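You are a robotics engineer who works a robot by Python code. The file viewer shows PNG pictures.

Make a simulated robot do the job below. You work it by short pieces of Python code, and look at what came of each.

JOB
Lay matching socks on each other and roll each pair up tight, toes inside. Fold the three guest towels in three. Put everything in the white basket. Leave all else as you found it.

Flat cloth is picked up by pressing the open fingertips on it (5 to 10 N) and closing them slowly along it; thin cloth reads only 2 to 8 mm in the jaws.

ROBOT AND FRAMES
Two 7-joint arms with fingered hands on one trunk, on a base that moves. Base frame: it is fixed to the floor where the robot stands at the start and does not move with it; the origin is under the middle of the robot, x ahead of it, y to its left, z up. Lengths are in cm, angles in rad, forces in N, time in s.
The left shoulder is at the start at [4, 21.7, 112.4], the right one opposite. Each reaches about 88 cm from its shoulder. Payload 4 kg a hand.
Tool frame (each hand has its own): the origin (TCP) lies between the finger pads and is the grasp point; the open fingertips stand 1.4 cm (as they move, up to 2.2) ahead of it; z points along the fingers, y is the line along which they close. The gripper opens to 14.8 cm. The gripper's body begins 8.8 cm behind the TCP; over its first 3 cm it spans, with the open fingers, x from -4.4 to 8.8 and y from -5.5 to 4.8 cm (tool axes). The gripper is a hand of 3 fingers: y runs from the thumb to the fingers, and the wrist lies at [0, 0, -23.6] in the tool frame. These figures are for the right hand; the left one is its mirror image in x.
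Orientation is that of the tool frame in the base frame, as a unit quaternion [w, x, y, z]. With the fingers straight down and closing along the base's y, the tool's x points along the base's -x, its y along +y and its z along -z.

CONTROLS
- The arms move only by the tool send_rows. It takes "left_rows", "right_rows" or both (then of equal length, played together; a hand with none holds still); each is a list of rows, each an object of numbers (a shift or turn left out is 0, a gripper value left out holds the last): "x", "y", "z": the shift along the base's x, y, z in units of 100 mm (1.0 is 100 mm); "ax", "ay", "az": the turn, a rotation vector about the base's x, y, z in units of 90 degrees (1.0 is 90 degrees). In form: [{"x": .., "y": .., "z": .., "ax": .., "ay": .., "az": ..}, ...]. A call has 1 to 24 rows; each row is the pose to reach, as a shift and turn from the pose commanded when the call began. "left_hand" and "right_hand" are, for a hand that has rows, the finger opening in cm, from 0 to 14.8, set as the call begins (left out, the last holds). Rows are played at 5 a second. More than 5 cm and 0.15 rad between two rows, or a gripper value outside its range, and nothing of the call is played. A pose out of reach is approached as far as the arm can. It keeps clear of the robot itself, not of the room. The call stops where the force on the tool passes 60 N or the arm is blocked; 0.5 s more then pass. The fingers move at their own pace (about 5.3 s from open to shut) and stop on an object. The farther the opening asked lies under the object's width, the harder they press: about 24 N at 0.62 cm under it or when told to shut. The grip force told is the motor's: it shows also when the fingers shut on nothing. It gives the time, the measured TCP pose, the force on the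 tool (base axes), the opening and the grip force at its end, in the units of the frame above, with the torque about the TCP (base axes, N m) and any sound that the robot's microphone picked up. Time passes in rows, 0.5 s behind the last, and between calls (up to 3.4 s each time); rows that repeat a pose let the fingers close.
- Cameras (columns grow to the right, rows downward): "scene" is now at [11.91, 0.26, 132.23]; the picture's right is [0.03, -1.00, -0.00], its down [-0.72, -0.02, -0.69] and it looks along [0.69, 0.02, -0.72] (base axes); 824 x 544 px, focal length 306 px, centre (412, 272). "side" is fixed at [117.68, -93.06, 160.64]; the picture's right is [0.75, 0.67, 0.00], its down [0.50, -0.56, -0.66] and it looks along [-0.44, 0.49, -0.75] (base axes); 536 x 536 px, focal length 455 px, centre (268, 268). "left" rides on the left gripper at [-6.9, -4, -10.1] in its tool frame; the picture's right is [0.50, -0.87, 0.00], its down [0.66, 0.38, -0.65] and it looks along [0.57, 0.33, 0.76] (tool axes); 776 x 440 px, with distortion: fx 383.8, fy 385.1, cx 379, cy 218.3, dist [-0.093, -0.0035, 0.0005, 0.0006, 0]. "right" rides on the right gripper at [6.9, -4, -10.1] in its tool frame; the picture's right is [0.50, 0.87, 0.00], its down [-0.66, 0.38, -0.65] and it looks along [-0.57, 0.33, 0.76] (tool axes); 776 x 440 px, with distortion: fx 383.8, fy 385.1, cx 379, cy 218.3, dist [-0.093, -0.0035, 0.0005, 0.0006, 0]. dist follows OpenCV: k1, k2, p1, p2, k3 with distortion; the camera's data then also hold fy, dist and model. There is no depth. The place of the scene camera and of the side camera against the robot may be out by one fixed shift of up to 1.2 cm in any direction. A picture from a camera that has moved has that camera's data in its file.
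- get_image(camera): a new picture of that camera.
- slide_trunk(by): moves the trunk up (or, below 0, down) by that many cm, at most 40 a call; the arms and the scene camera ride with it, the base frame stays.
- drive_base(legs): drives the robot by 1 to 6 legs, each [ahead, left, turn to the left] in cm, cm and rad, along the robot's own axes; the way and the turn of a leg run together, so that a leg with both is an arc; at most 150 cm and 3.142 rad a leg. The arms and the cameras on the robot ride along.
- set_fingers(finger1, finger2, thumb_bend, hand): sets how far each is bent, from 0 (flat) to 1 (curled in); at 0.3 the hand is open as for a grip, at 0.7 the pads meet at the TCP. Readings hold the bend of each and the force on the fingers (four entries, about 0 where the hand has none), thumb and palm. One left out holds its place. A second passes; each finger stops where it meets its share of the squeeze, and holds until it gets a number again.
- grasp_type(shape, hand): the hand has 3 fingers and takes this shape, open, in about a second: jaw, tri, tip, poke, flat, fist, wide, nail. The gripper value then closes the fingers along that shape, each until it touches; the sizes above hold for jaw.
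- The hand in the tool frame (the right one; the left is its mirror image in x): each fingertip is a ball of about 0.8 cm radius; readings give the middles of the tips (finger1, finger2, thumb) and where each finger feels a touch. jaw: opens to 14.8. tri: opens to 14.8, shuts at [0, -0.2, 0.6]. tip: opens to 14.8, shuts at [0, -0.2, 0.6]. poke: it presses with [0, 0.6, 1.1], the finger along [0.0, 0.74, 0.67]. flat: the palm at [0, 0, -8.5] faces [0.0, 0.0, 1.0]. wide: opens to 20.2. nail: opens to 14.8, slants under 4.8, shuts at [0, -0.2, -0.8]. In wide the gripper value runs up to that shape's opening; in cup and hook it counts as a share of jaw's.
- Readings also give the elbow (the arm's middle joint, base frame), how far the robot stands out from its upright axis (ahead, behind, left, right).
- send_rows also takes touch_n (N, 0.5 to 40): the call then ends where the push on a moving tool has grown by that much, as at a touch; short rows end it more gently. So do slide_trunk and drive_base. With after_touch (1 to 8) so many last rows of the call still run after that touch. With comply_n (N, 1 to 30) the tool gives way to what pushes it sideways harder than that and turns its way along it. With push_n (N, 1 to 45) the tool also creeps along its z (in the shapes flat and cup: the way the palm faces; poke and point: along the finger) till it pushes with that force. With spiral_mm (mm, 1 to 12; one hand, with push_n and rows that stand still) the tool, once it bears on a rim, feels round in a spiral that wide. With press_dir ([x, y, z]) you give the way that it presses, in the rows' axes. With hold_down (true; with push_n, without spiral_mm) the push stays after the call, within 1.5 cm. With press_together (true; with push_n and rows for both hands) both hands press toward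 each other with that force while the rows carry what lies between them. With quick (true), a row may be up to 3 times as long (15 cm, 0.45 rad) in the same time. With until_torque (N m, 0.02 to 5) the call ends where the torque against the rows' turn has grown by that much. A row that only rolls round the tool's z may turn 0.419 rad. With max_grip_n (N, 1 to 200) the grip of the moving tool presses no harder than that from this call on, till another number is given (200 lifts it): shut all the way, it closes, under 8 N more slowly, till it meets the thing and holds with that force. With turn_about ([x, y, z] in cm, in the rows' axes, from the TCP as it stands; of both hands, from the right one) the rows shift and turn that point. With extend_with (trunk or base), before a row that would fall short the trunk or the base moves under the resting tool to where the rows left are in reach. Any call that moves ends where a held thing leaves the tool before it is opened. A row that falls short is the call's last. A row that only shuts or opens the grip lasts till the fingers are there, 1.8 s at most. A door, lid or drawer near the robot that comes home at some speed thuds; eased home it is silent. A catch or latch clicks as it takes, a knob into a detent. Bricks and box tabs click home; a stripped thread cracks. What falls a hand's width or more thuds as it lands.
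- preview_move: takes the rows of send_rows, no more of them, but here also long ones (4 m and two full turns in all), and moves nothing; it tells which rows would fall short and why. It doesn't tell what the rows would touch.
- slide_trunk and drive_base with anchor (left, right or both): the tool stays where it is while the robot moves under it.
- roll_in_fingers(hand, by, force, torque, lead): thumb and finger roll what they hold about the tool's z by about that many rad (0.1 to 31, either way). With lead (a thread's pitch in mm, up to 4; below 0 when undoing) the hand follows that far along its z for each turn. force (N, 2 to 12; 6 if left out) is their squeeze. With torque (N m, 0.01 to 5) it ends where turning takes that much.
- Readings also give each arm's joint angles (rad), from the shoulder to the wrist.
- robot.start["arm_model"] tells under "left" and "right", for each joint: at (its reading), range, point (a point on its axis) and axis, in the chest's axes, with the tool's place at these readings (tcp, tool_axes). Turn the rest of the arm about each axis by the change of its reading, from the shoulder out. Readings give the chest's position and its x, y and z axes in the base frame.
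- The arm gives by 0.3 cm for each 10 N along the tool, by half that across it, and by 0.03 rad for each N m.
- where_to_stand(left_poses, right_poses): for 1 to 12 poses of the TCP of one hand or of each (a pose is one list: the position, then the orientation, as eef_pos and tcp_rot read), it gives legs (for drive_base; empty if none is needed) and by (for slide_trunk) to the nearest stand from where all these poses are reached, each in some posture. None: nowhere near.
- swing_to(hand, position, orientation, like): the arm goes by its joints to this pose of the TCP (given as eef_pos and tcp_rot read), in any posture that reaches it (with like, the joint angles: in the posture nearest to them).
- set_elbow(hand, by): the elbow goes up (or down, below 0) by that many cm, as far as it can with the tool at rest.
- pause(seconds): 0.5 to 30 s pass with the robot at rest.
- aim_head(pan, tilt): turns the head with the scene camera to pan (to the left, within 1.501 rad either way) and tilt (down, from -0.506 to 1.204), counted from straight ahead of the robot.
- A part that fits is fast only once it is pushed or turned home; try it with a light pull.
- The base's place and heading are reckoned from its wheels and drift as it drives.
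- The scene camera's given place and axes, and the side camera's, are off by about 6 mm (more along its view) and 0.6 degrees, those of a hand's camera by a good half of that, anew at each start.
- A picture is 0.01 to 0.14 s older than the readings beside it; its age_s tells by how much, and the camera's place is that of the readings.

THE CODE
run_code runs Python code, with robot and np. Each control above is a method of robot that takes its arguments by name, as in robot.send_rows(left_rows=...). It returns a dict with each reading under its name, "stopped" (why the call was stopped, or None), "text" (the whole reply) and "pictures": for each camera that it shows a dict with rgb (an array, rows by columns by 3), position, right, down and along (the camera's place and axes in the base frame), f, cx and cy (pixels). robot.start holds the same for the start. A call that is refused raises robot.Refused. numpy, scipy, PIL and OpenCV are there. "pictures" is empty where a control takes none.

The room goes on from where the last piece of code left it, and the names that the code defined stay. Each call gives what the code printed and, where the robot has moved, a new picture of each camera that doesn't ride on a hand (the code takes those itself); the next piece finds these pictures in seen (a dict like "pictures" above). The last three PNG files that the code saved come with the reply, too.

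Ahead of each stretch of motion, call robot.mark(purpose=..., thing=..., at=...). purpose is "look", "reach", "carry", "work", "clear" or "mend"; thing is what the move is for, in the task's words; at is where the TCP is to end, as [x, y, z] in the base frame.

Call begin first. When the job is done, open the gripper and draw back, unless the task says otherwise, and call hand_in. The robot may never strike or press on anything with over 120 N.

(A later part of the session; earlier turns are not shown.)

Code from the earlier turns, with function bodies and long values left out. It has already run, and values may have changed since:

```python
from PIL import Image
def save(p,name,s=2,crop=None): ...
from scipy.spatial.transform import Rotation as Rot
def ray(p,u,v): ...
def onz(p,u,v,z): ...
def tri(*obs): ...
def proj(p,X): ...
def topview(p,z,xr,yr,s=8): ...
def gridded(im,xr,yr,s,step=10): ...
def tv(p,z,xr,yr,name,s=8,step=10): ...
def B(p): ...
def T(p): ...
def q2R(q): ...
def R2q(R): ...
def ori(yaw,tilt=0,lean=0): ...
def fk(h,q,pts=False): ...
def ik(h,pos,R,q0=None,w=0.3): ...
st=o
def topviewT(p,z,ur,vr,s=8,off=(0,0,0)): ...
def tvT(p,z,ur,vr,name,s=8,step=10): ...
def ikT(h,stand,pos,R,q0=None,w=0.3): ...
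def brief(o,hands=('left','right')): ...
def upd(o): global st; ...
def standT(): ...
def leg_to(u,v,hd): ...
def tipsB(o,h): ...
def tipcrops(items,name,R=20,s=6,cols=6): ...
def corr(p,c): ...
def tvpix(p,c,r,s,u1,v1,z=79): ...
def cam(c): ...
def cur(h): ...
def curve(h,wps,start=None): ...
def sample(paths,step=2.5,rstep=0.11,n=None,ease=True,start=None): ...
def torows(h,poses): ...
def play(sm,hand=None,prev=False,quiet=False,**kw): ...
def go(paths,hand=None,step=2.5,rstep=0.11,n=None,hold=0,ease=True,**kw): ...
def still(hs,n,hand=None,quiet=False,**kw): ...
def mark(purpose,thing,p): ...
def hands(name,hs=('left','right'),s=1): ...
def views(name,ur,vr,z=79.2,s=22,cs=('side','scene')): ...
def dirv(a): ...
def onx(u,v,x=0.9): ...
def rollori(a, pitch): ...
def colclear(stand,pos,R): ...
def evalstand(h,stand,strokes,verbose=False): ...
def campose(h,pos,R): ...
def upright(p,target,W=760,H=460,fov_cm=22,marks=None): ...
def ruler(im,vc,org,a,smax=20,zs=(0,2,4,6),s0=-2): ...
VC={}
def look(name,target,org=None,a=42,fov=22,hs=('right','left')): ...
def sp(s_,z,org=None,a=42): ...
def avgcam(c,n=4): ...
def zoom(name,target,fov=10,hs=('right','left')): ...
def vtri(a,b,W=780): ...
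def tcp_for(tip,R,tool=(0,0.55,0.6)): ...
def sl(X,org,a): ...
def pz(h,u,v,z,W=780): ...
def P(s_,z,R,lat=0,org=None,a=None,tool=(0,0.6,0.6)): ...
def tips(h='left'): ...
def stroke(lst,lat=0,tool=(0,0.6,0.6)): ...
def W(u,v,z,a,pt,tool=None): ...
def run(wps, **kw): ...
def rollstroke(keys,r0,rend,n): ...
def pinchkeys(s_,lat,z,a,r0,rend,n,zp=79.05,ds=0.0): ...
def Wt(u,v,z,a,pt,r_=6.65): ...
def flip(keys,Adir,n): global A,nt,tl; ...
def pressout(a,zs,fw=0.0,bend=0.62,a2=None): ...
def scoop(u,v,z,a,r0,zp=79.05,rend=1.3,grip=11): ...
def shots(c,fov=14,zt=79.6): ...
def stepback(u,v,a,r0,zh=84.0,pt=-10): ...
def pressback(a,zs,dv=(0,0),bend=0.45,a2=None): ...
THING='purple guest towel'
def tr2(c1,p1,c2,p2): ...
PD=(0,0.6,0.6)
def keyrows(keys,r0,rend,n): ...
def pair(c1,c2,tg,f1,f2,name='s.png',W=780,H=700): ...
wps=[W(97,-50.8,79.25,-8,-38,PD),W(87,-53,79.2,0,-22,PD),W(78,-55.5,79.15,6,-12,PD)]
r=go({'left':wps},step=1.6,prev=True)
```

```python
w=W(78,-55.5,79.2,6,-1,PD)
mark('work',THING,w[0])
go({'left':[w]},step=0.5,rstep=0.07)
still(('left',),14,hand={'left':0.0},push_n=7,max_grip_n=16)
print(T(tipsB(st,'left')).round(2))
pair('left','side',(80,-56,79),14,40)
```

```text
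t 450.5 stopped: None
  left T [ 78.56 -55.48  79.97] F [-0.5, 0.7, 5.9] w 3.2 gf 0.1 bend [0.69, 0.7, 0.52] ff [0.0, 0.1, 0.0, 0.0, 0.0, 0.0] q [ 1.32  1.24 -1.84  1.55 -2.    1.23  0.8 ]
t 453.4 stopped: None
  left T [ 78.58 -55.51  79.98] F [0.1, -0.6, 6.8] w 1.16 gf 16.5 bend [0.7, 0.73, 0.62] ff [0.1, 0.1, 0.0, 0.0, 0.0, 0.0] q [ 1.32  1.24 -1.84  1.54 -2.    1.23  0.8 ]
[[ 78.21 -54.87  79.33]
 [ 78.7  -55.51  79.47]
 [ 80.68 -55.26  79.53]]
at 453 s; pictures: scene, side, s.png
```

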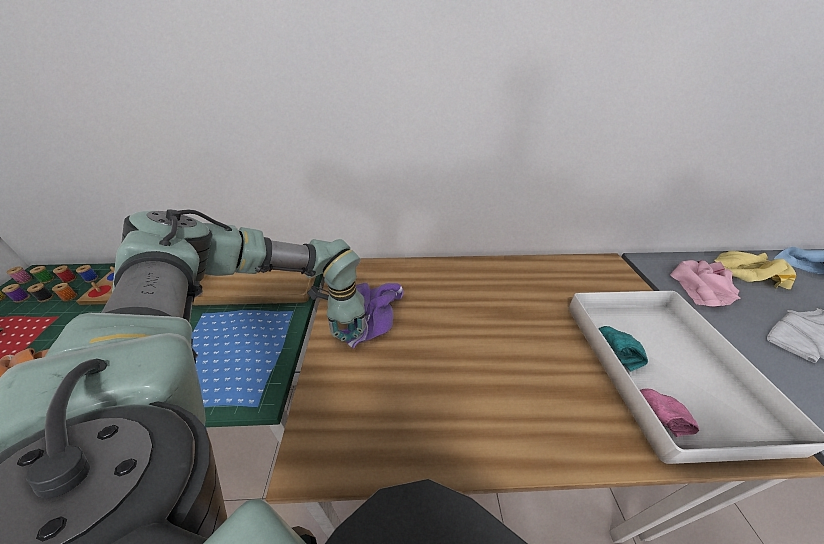

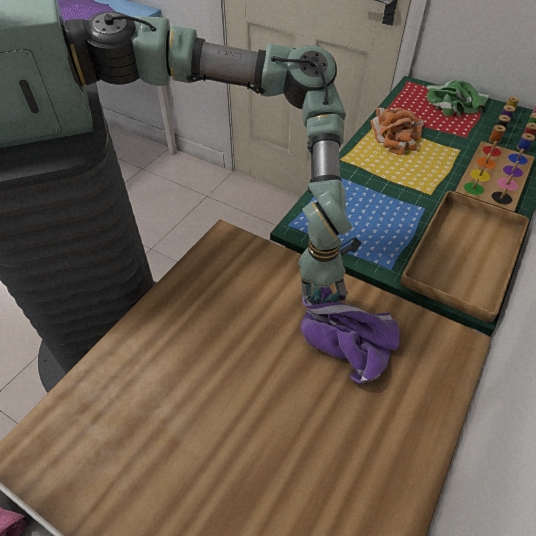

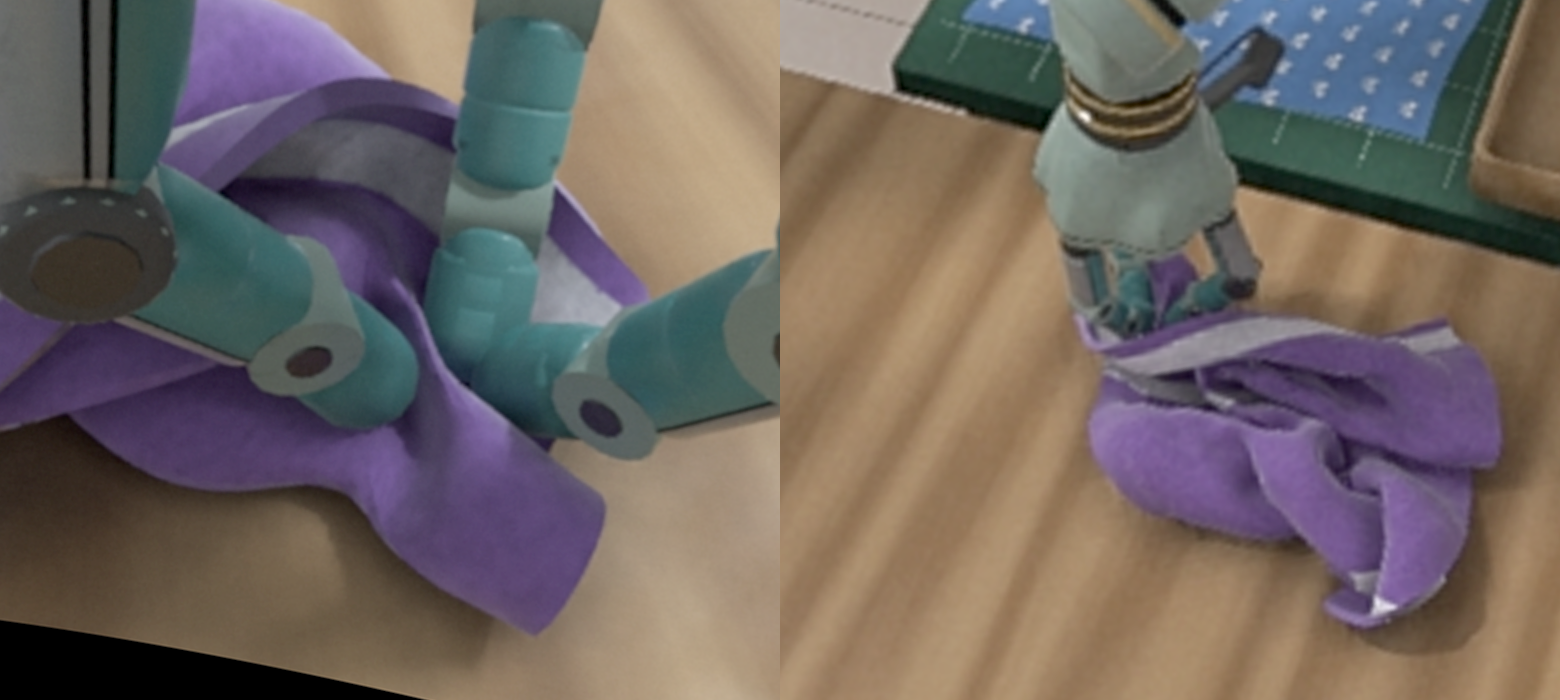

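```python
wps=[(np.array([78.6,-55.6,86.]),rollori(6,-1)),(np.array([76,-59,104.]),rollori(6,-8)),(np.array([64,-70,126.]),rollori(6,-25))]
r=go({'left':wps},step=2.4,prev=True)
if 'every row is in reach' in r['text']:
    mark('carry',THING,wps[-1][0])
    go({'left':wps},step=2.4)
    pair('scene','side',(64,-70,102),60,60)
```

```text
24 rows; every row is in reach
left fingertips at the last pose, as now bent (base frame): [[75.6, -56.4, 125.0], [76.3, -57.0, 125.3], [77.9, -56.4, 126.1]]
t 459.4 stopped: None
  left T [ 64.15 -69.94 125.68] F [-1.0, -0.5, -0.4] w 1.16 gf 15.8 bend [0.7, 0.73, 0.62] ff [0.1, 0.0, 0.0, 0.1, 0.0, 0.0] q [ 2.37  0.86 -1.7   2.08 -2.27  2.49  0.96]
at 460 s; pictures: scene, side, s.png
```

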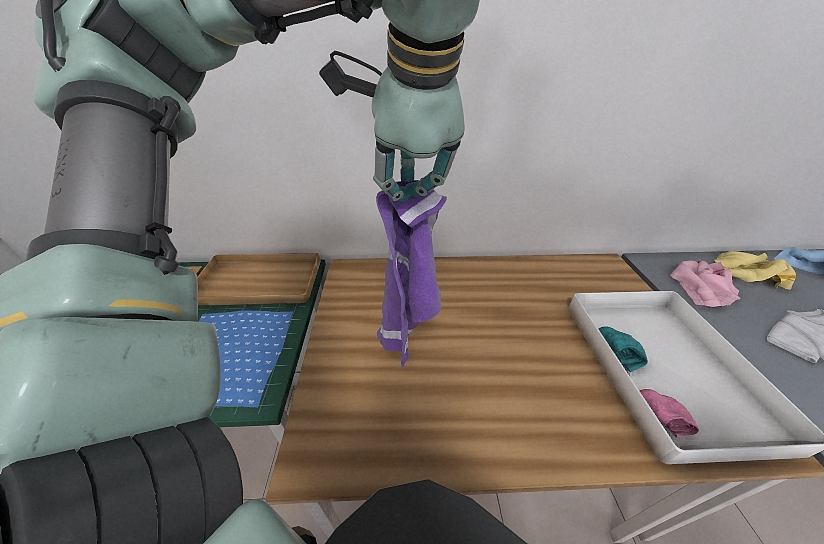

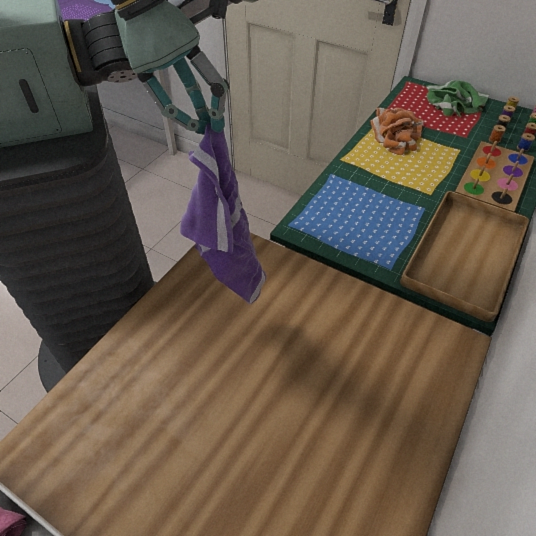

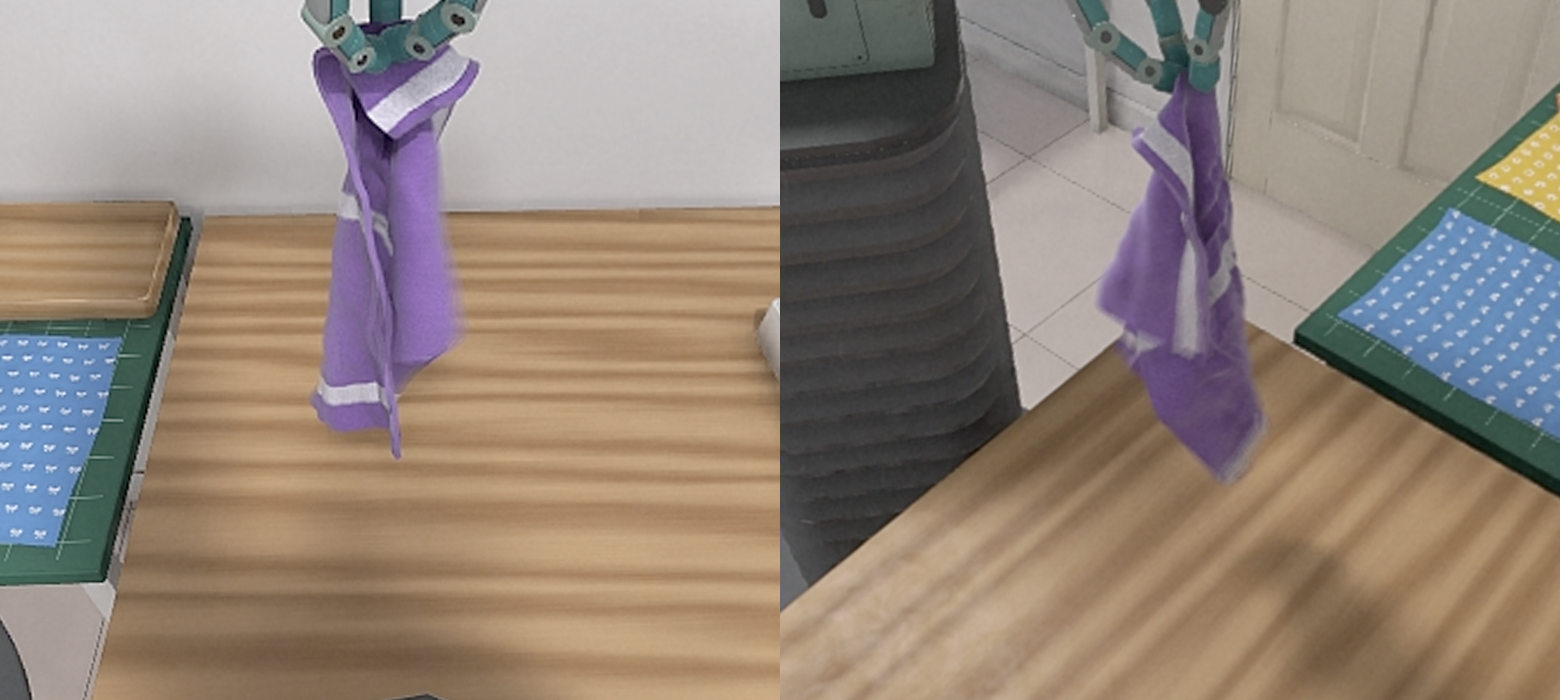

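```python
pair('scene','side',(64,-70,110),40,40,W=780,H=900)
lc=avgcam('left');save(lc,'l.png')
rc=avgcam('right');save(rc,'r.png',1)
print(st['clock'])
```

```text
459.4
at 464 s; pictures: s.png, l.png, r.png
```

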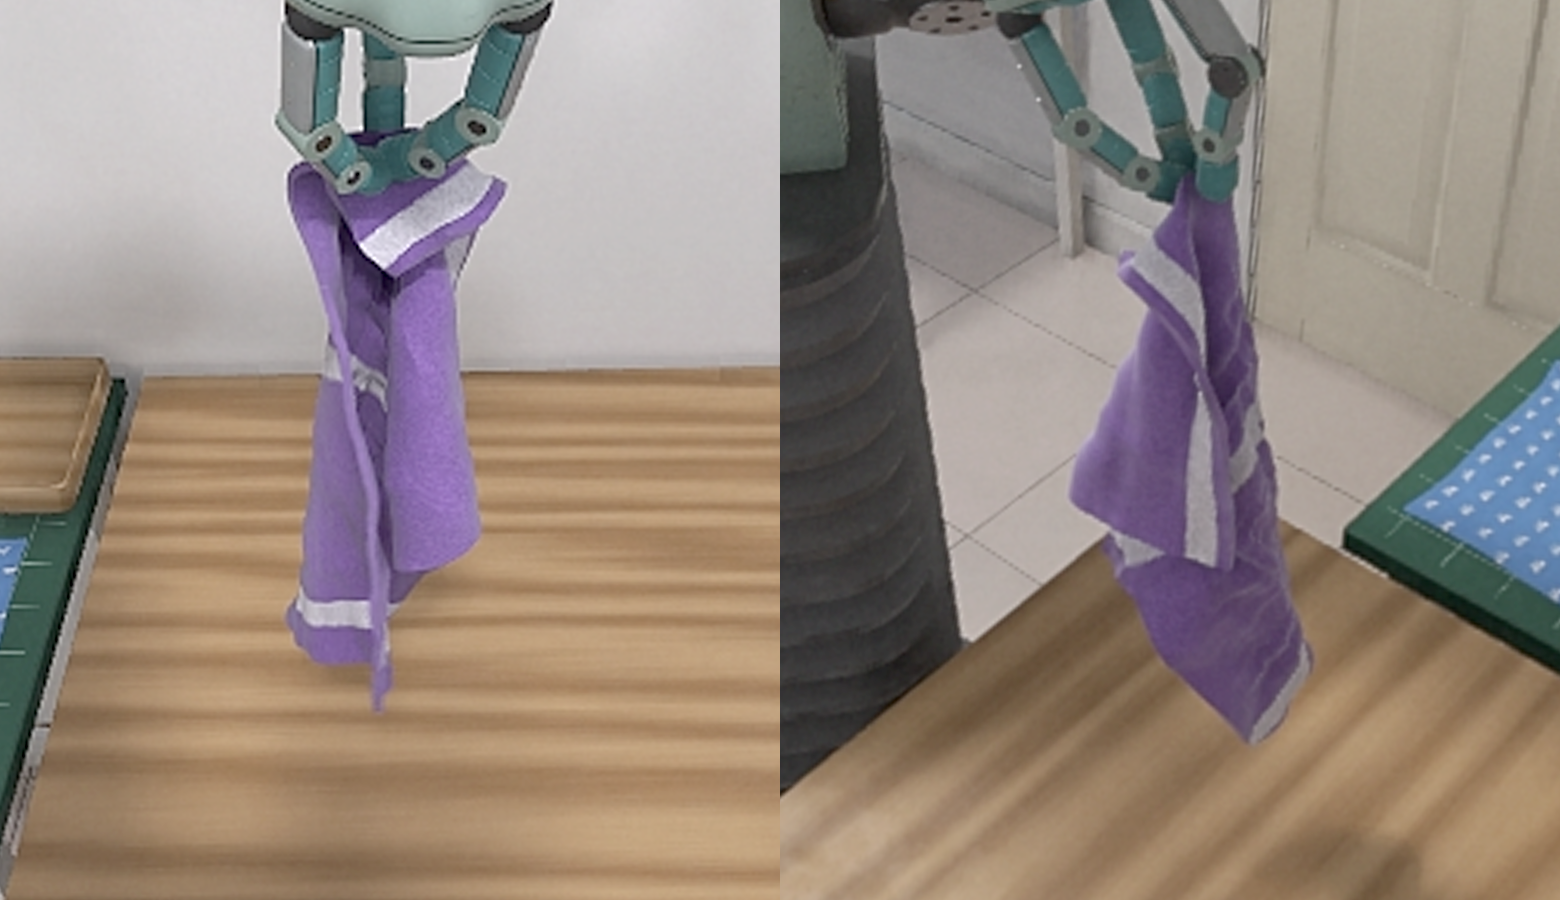

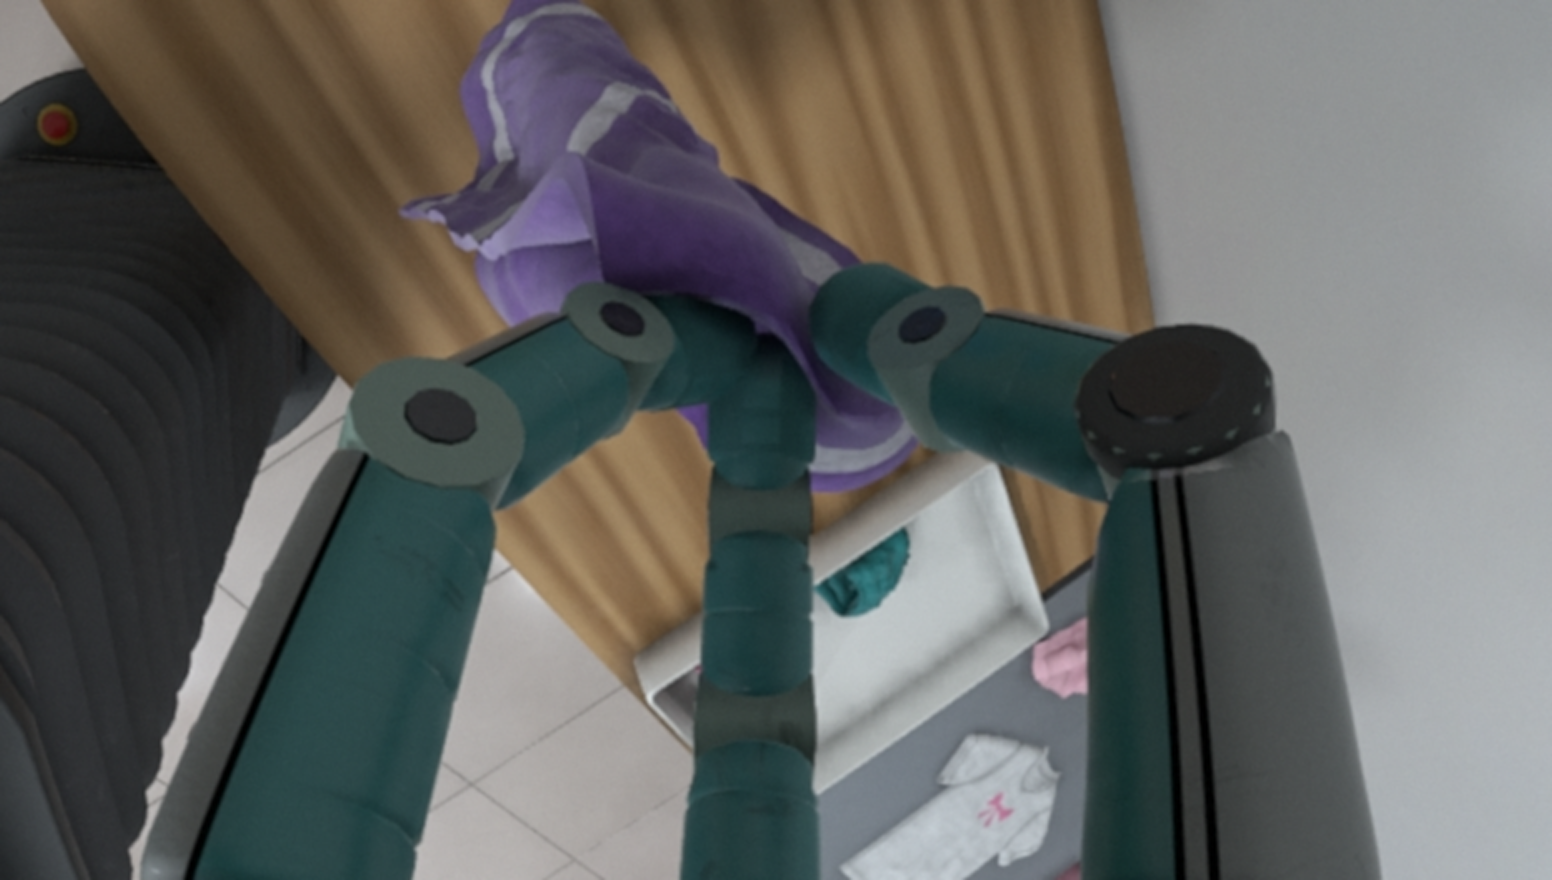

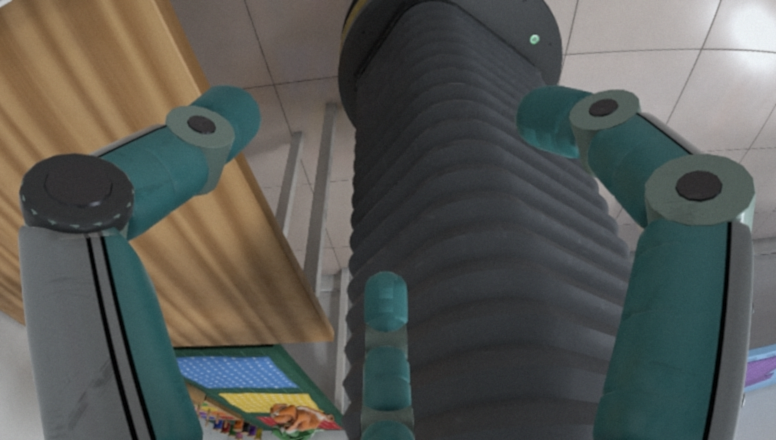

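```python
print('C2',tr2('scene',(388,273),'side',(1121-780,256)))
print('hem bend',tr2('scene',(505,185),'side',(1200-780,345)))
print('C4',tr2('scene',(378,712),'side',(1117-780,577)))
print('lobe',tr2('scene',(397,570),'side',(1072-780,495)))
print('C3',tr2('scene',(310,660),'side',(1255-780,742)))
def epi(c1,p1,c2,zs):
    return [(z,T(onz(VC[c1],*p1,z)).round(1),np.round(proj(VC[c2],onz(VC[c1],*p1,z)[None])[0])) for z in zs]
for nm,p in (('C1',(1228-780,567)),('C3',(1255-780,742)),('C4?',(1117-780,577))):
    print(nm)
    for e in epi('side',p,'scene',(108,104,100,96,92,88)): print('  ',e)
rc=avgcam('right')
```

```text
C2 (array([ 61.67, -70.22, 121.43]), array([0.48, 0.48]))
hem bend (array([ 69.43, -75.17, 122.22]), array([0.59, 0.59]))
C4 (array([ 58.4 , -68.83,  95.31]), array([0.34, 0.34]))
lobe (array([ 59.18, -71.13, 105.37]), array([1.09, 1.09]))
C3 (array([ 68.44, -65.44,  85.44]), array([1.17, 1.17]))
C1
   (108, array([ 70.3, -73. , 108. ]), array([438., 403.]))
   (104, array([ 68., -70., 104.]), array([387., 482.]))
   (100, array([ 65.7, -67. , 100. ]), array([338., 558.]))
   (96, array([ 63.5, -64. ,  96. ]), array([291., 632.]))
   (92, array([ 61.2, -61. ,  92. ]), array([245., 704.]))
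   (88, array([ 59., -58.,  88.]), array([200., 774.]))
C3
   (108, array([ 77.7, -80.4, 108. ]), array([545., 328.]))
   (104, array([ 76. , -77.9, 104. ]), array([505., 395.]))
   (100, array([ 74.3, -75.5, 100. ]), array([467., 459.]))
   (96, array([ 72.6, -73.1,  96. ]), array([431., 520.]))
   (92, array([ 70.9, -70.7,  92. ]), array([396., 579.]))
   (88, array([ 69.2, -68.2,  88. ]), array([362., 636.]))
C4?
   (108, array([ 66.6, -77. , 108. ]), array([516., 444.]))
   (104, array([ 64. , -74.3, 104. ]), array([467., 529.]))
   (100, array([ 61.5, -71.6, 100. ]), array([420., 613.]))
   (96, array([ 58.9, -68.9,  96. ]), array([374., 694.]))
   (92, array([ 56.4, -66.2,  92. ]), array([330., 773.]))
   (88, array([ 53.8, -63.6,  88. ]), array([286., 851.]))
at 464 s; pictures: none, as the robot has not moved
```

```python
def frame(z,y):
    z=np.array(z,float);z/=np.linalg.norm(z);y=np.array(y,float);y-=z*(y@z);y/=np.linalg.norm(y)
    return Rot.from_matrix(np.c_[np.cross(y,z),y,z])
def dv3(az,el): return np.array([np.cos(np.radians(az))*np.cos(np.radians(el)),np.sin(np.radians(az))*np.cos(np.radians(el)),np.sin(np.radians(el))])
Rl=ori(80,22,170);pl=np.array([61,-75,122.])
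Rr=frame(dv3(78,-12),dv3(168,0));pr=np.array([56.5,-90,104.5])
S=standT();S=(S[0],S[1],S[2],S[3])
q=np.array(st['right_joint angles']);print(q)
for p,R in ((pr,Rr),((56,-80,114),frame(dv3(60,-55),dv3(130,0))),((55,-84,114),ori(90,10,200)),((55,-66,81),ori(90,10,90))):
    q,e=ikT('right',S,p,R,q,0.15);print(q.round(2),round(e,2))
q=np.array(st['left_joint angles'])
for p,R in ((pl,Rl),((73,-84,114),ori(90,10,150)),((73,-66,81),ori(90,10,90))):
    q,e=ikT('left',S,p,R,q,0.15);print(q.round(2),round(e,2))
p0,R0=cur('right');pl0,Rl0=cur('left')
paths={'left':[((pl0+pl)/2,ori(133,24,178)),(pl,Rl)],'right':[(np.array([44,-104,102.]),frame(dv3(75,-48),dv3(158,0))),(pr,Rr)]}
go(paths,step=2.2,rstep=0.1,prev=True)
```

```text
[ 1.564  1.073 -1.518  2.155 -1.981  1.857  0.447]
[ 1.32  0.34 -1.52  1.22 -0.77  1.36 -0.42] 0.0
[ 1.7   0.15 -1.36  1.69 -1.71  1.39  1.3 ] 0.0
[ 1.83 -0.01 -1.4   1.57 -2.03  1.94  1.87] 0.0
[ 1.02 -0.35 -1.62  1.41 -2.81  1.92  2.02] 5.3
[ 2.3   0.78 -1.7   2.13 -2.04  2.15 -0.51] 0.0
[ 2.03  0.66 -1.82  1.53 -1.95  1.86 -0.64] 0.0
[ 1.56  1.1  -2.17  1.74 -1.89  0.95 -0.49] 0.0
20 rows; every row is in reach
left fingertips at the last pose, as now bent (base frame): [[74.5, -62.4, 121.7], [73.8, -62.8, 121.5], [73.9, -64.7, 121.5]]
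right fingertips at the last pose, as now bent (base frame): [[69.3, -78.4, 99.9], [69.4, -76.5, 108.9], [77.3, -77.7, 104.4]]
at 464 s; pictures: scene, side
```

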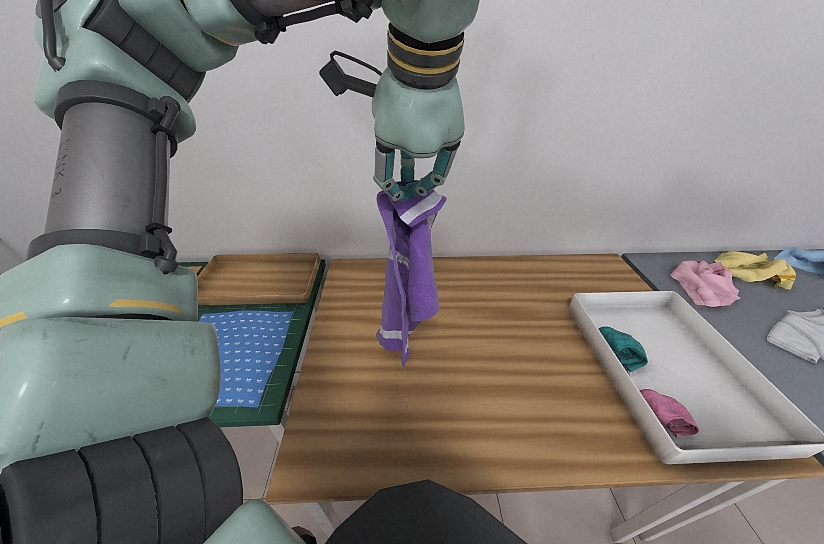

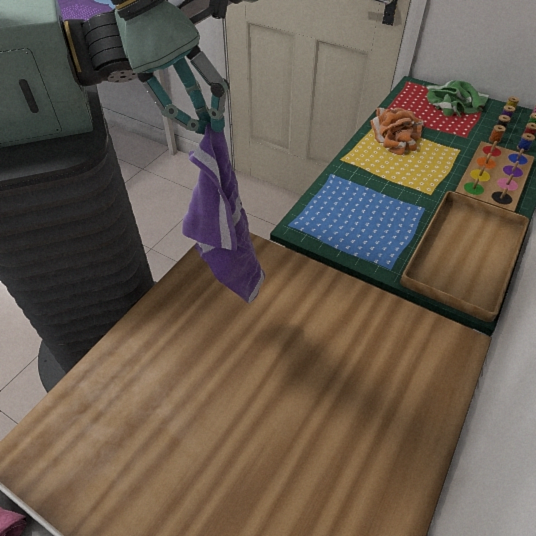

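```python
mark('reach',THING,pr)
go(paths,step=2.2,rstep=0.1,hand={'right':6})
upd(robot.set_fingers(finger1=0.68,finger2=0.68,thumb_bend=0.52,hand='right'))
```

```text
t 469.5 stopped: None
  left T [ 61.02 -74.98 122.02] F [-0.2, 0.6, 0.0] w 1.05 gf 16.4 bend [0.71, 0.72, 0.62] ff [0.0, 0.0, 0.1, 0.0, 0.0, 0.0] q [ 2.37  0.8  -1.76  2.16 -1.99  2.09 -0.47]
  right T [ 56.54 -89.92 104.46] F [1.4, 0.8, -2.9] w 5.92 gf 0.0 bend [0.54, 0.54, 0.54] ff [0.0, 0.1, 0.0, 0.0, 0.0, 0.1] q [ 1.11  0.29 -1.1   1.24 -1.23  1.52 -0.24]
at 471 s; pictures: scene, side
```

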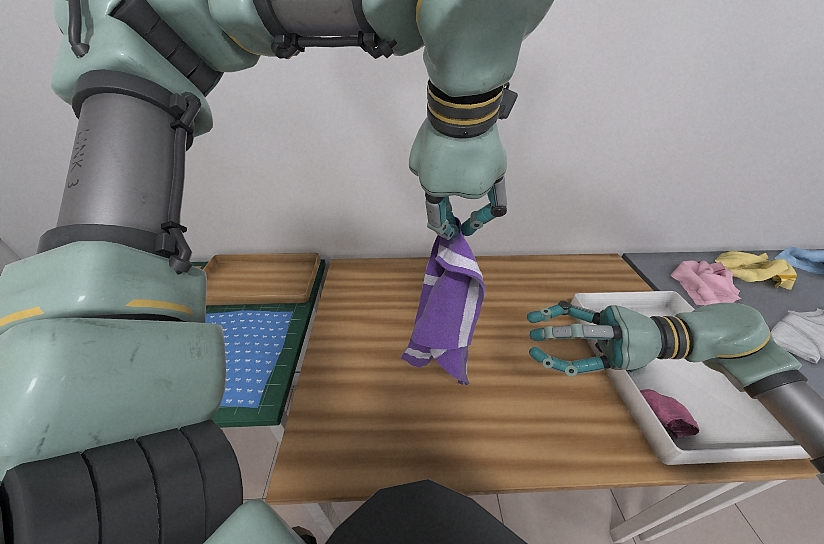

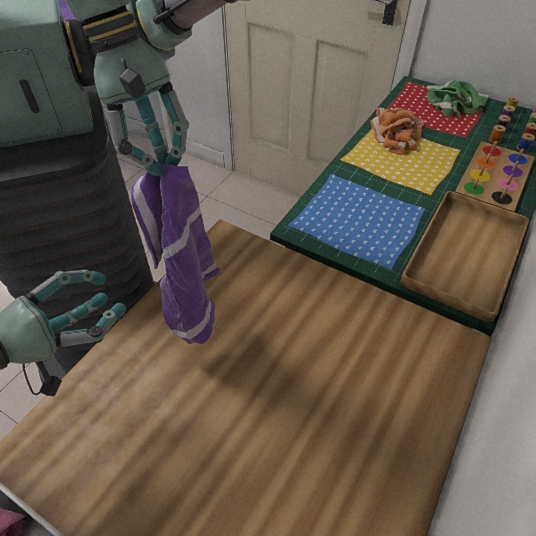

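```python
def trio(tg,fovs=(26,26,22),cs=('scene','side','right'),name='s.png',W=620,H=760):
    ims=[]
    for c,f in zip(cs,fovs):
        a,VC[c]=upright(avgcam(c),tg,W=W,H=H,fov_cm=f);ims.append(a)
    Image.fromarray(np.hstack(ims)).save(name)
trio((60,-78,105))
save(avgcam('right'),'r.png')
```

```text
at 471 s; pictures: s.png, r.png
```

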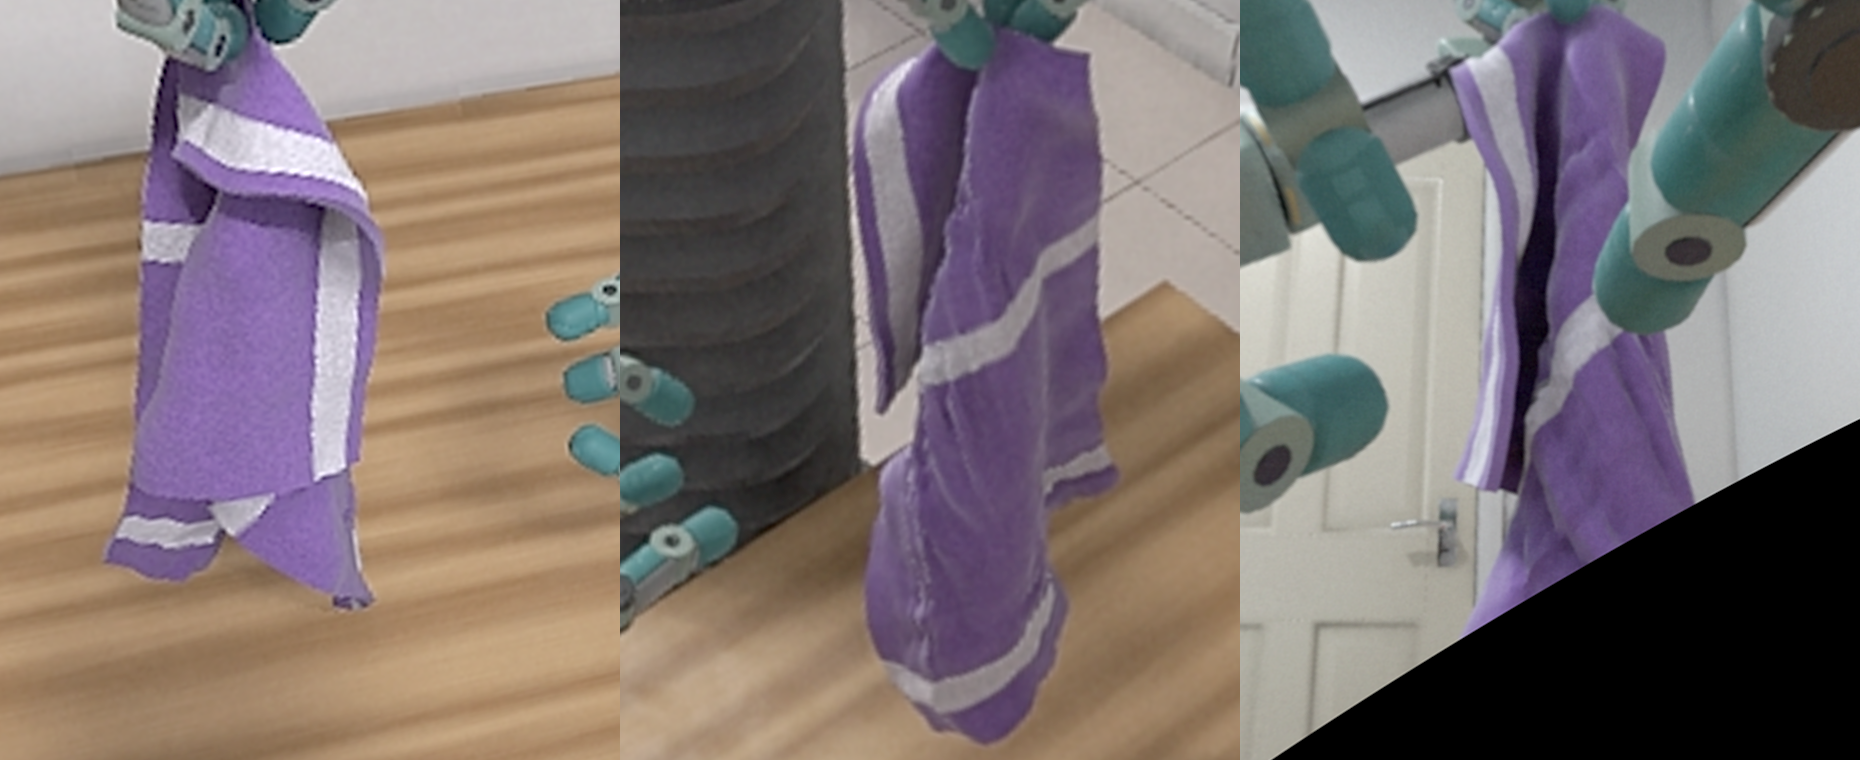

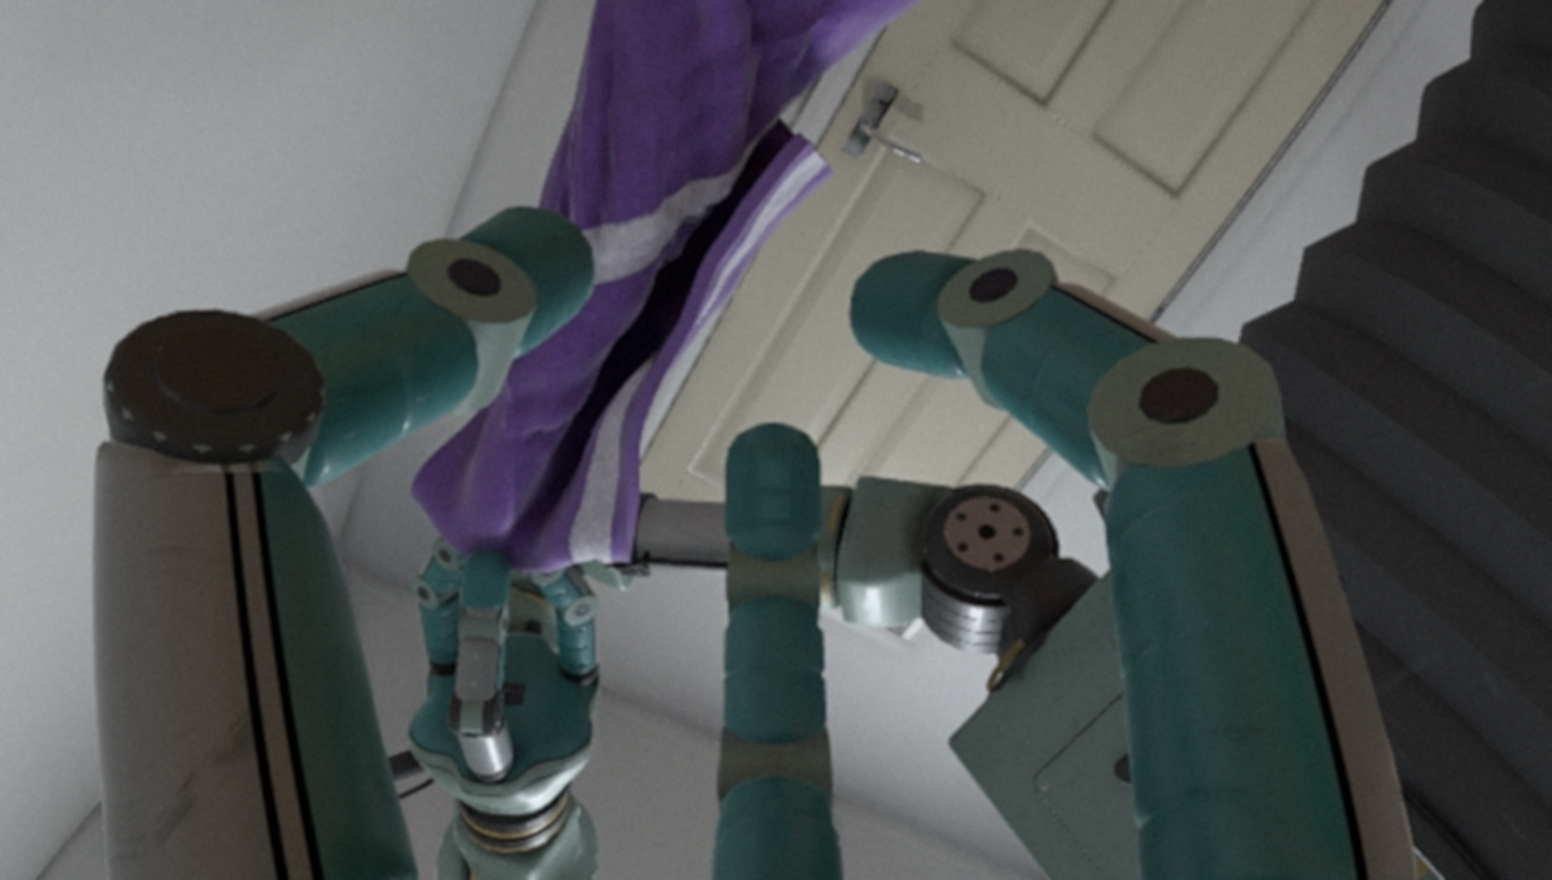

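```python
def tr(*obs):
    X,e=tri(*[(VC[c],x,y) for c,x,y in obs]);return T(X).round(2),np.round(e,2)
print('C1',tr(('scene',358,462),('side',260,413),('right',216,480)))
print('C1 s/r',tr(('scene',358,462),('right',216,480)))
print('stripe in',tr(('scene',315,478),('right',250,488)))
print('flap end',tr(('scene',135,487),('right',280,492)))
print('bulk stripe',tr(('side',300,372),('right',288,415)))
trio((60,-78,105))
print(st['right_bend'])
```

```text
C1 (array([ 57.36, -79.16, 101.61]), array([0.46, 0.4 , 0.56]))
C1 s/r (array([ 57.23, -79.44, 101.62]), array([0.45, 0.45]))
stripe in (array([ 57.89, -77.6 , 101.18]), array([0.07, 0.07]))
flap end (array([ 59.25, -70.05, 101.5 ]), array([0.03, 0.03]))
bulk stripe (array([ 59.01, -77.48, 103.99]), array([0.3, 0.3]))
[0.61, 0.62, 0.52]
at 471 s; pictures: s.png
```

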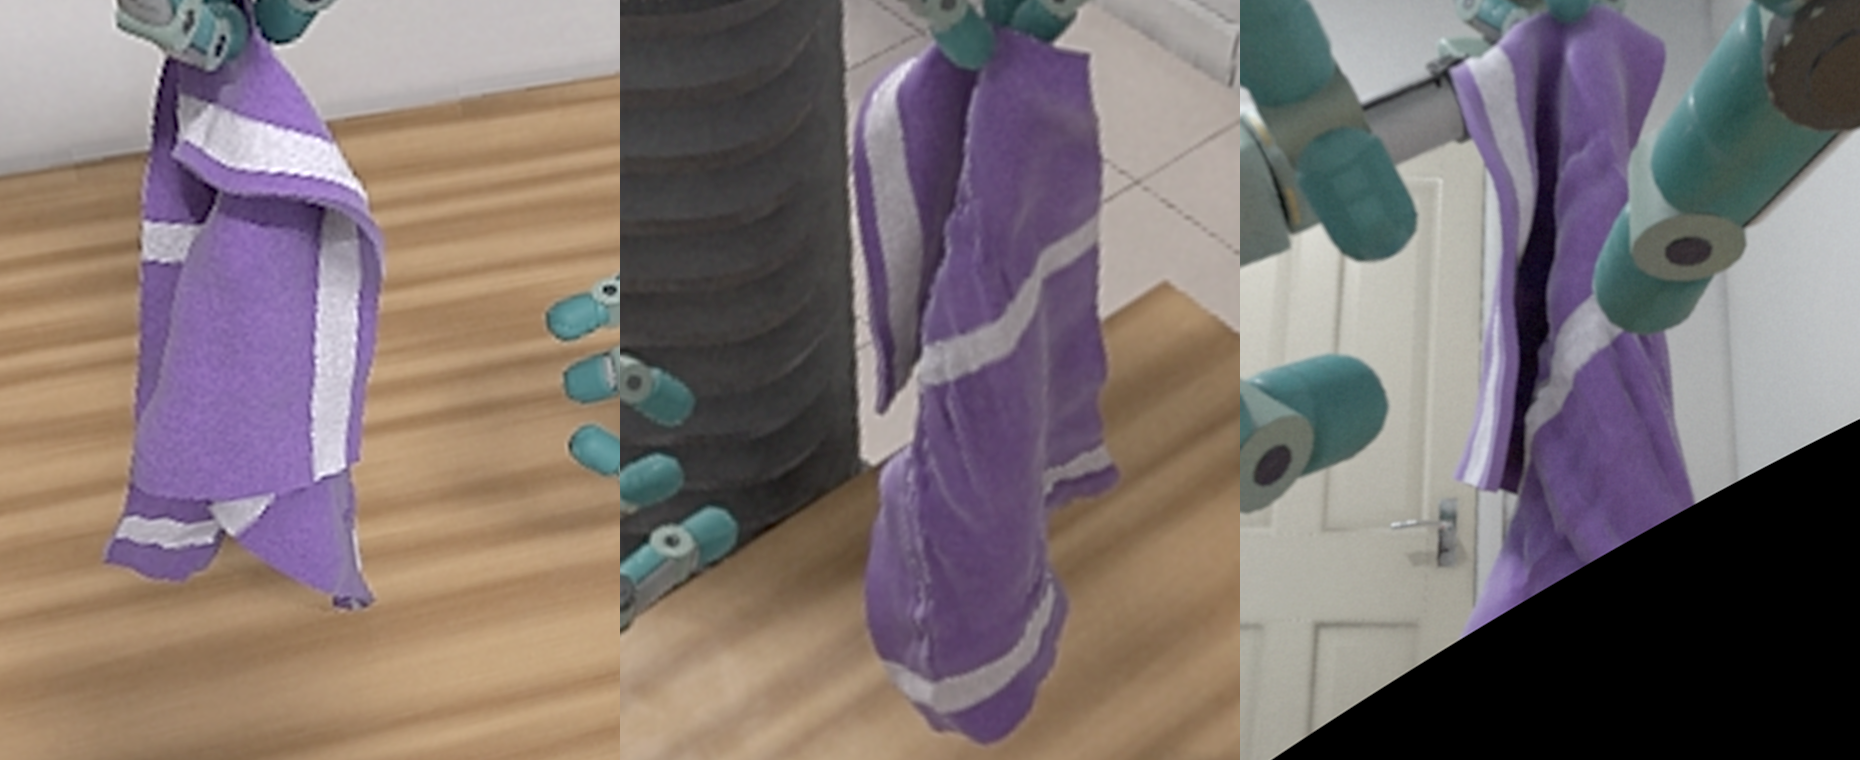

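```python
def airpinch(h,H,az,el,side,r0,depth=3.0,gap=1.3,grip=16,pre=4.0):
    """H: point on the edge; az: direction into the cloth; side=+1: two fingers on the left of az"""
    R=frame(dv3(az,el),dv3(az+90*side,0));e=R.apply([0,0,1]);f=-R.apply([0,1,0]);H=np.array(H,float)
    tcp=lambda s_,n_: H+e*(s_-0.6)+f*(n_-r0)
    mark('reach',THING,tcp(depth,gap))
    go({h:[(tcp(-pre,gap),R),(tcp(0.7,gap),R)]},step=1.1,quiet=True)
    sm=[(tcp(0.7+(depth-0.7)*min(1,k/7),gap+0.9*min(1,k/12)),R) for k in range(1,15)]
    play({h:sm},hand={h:0.0},max_grip_n=grip)
airpinch('right',(57.55,-79.25,104),78,-10,1,4.1,depth=3.2)
trio((57,-77,105),fovs=(26,26,14))
```

```text
t 477.6 stopped: None
  right T [ 56.25 -76.37 103.57] F [1.9, -0.1, -2.8] w 0.0 gf 15.9 bend [0.7, 0.69, 0.7] ff [0.0, 0.2, 0.0, 0.2, 0.0, 0.0] q [ 0.99  0.16 -1.14  1.51 -1.31  1.16  0.1 ]
at 478 s; pictures: scene, side, s.png
```

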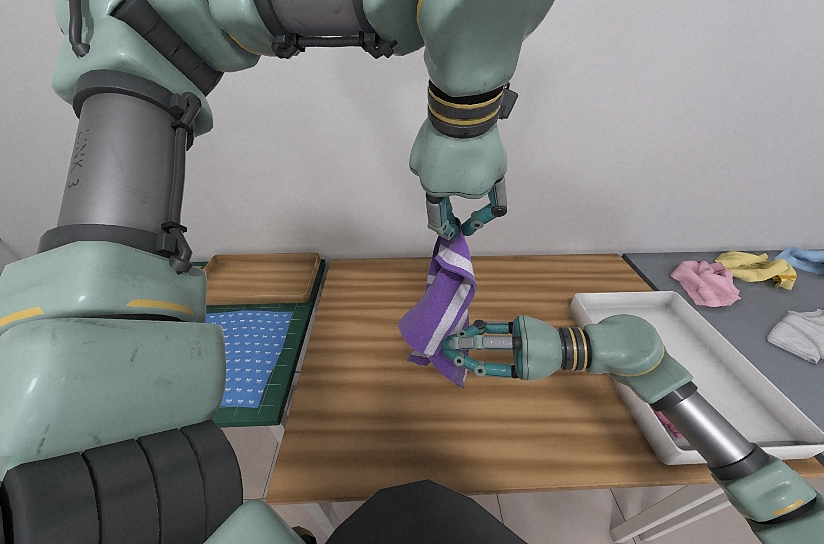

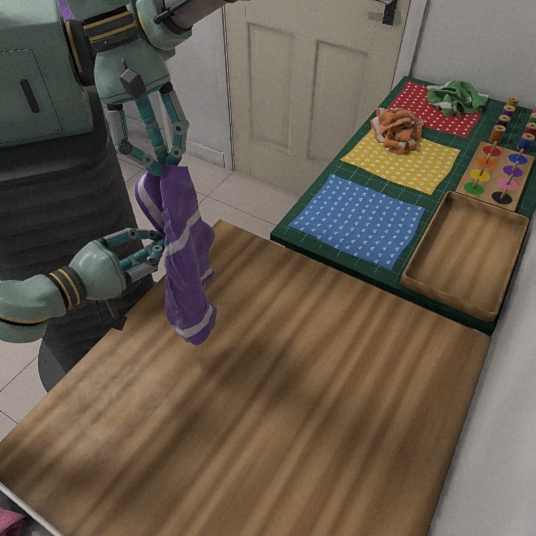

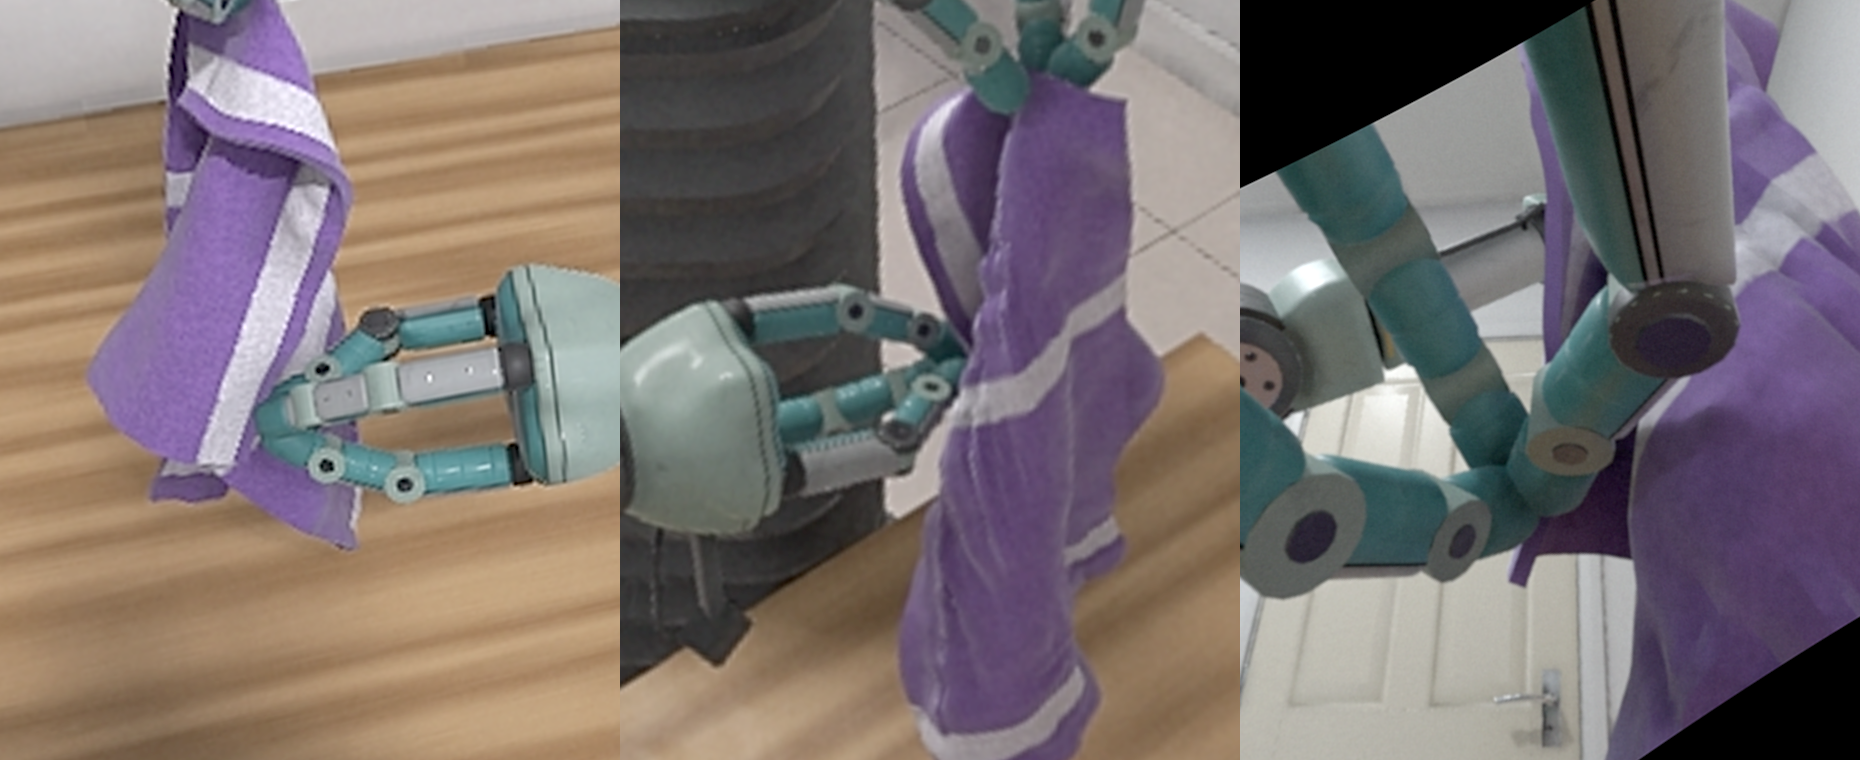

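```python
R=frame(dv3(78,-10),dv3(168,0));e=R.apply([0,0,1]);f=-R.apply([0,1,0])
p_,_=cur('right')
mark('mend',THING,p_-e*7.5-f*1.3)
go({'right':[(p_-e*7.5-f*1.3,R)]},step=1.2)
upd(robot.set_fingers(finger1=0.68,finger2=0.68,thumb_bend=0.49,hand='right'))
upd(robot.pause(seconds=1.0))
print(T(tipsB(st,'right')).round(2))
trio((57.5,-78,104),fovs=(20,20,12))
```

```text
t 480.6 stopped: None
  right T [ 53.38 -83.36 104.86] F [1.7, 0.5, -3.1] w 0.0 gf 2.7 bend [0.69, 0.69, 0.7] ff [0.1, 0.1, 0.0, 0.0, 0.0, 0.0] q [ 1.    0.31 -1.09  1.55 -1.24  1.28  0.  ]
[[ 52.81 -82.69 103.74]
 [ 52.94 -82.5  105.73]
 [ 58.11 -83.72 104.83]]
at 483 s; pictures: scene, side, s.png
```

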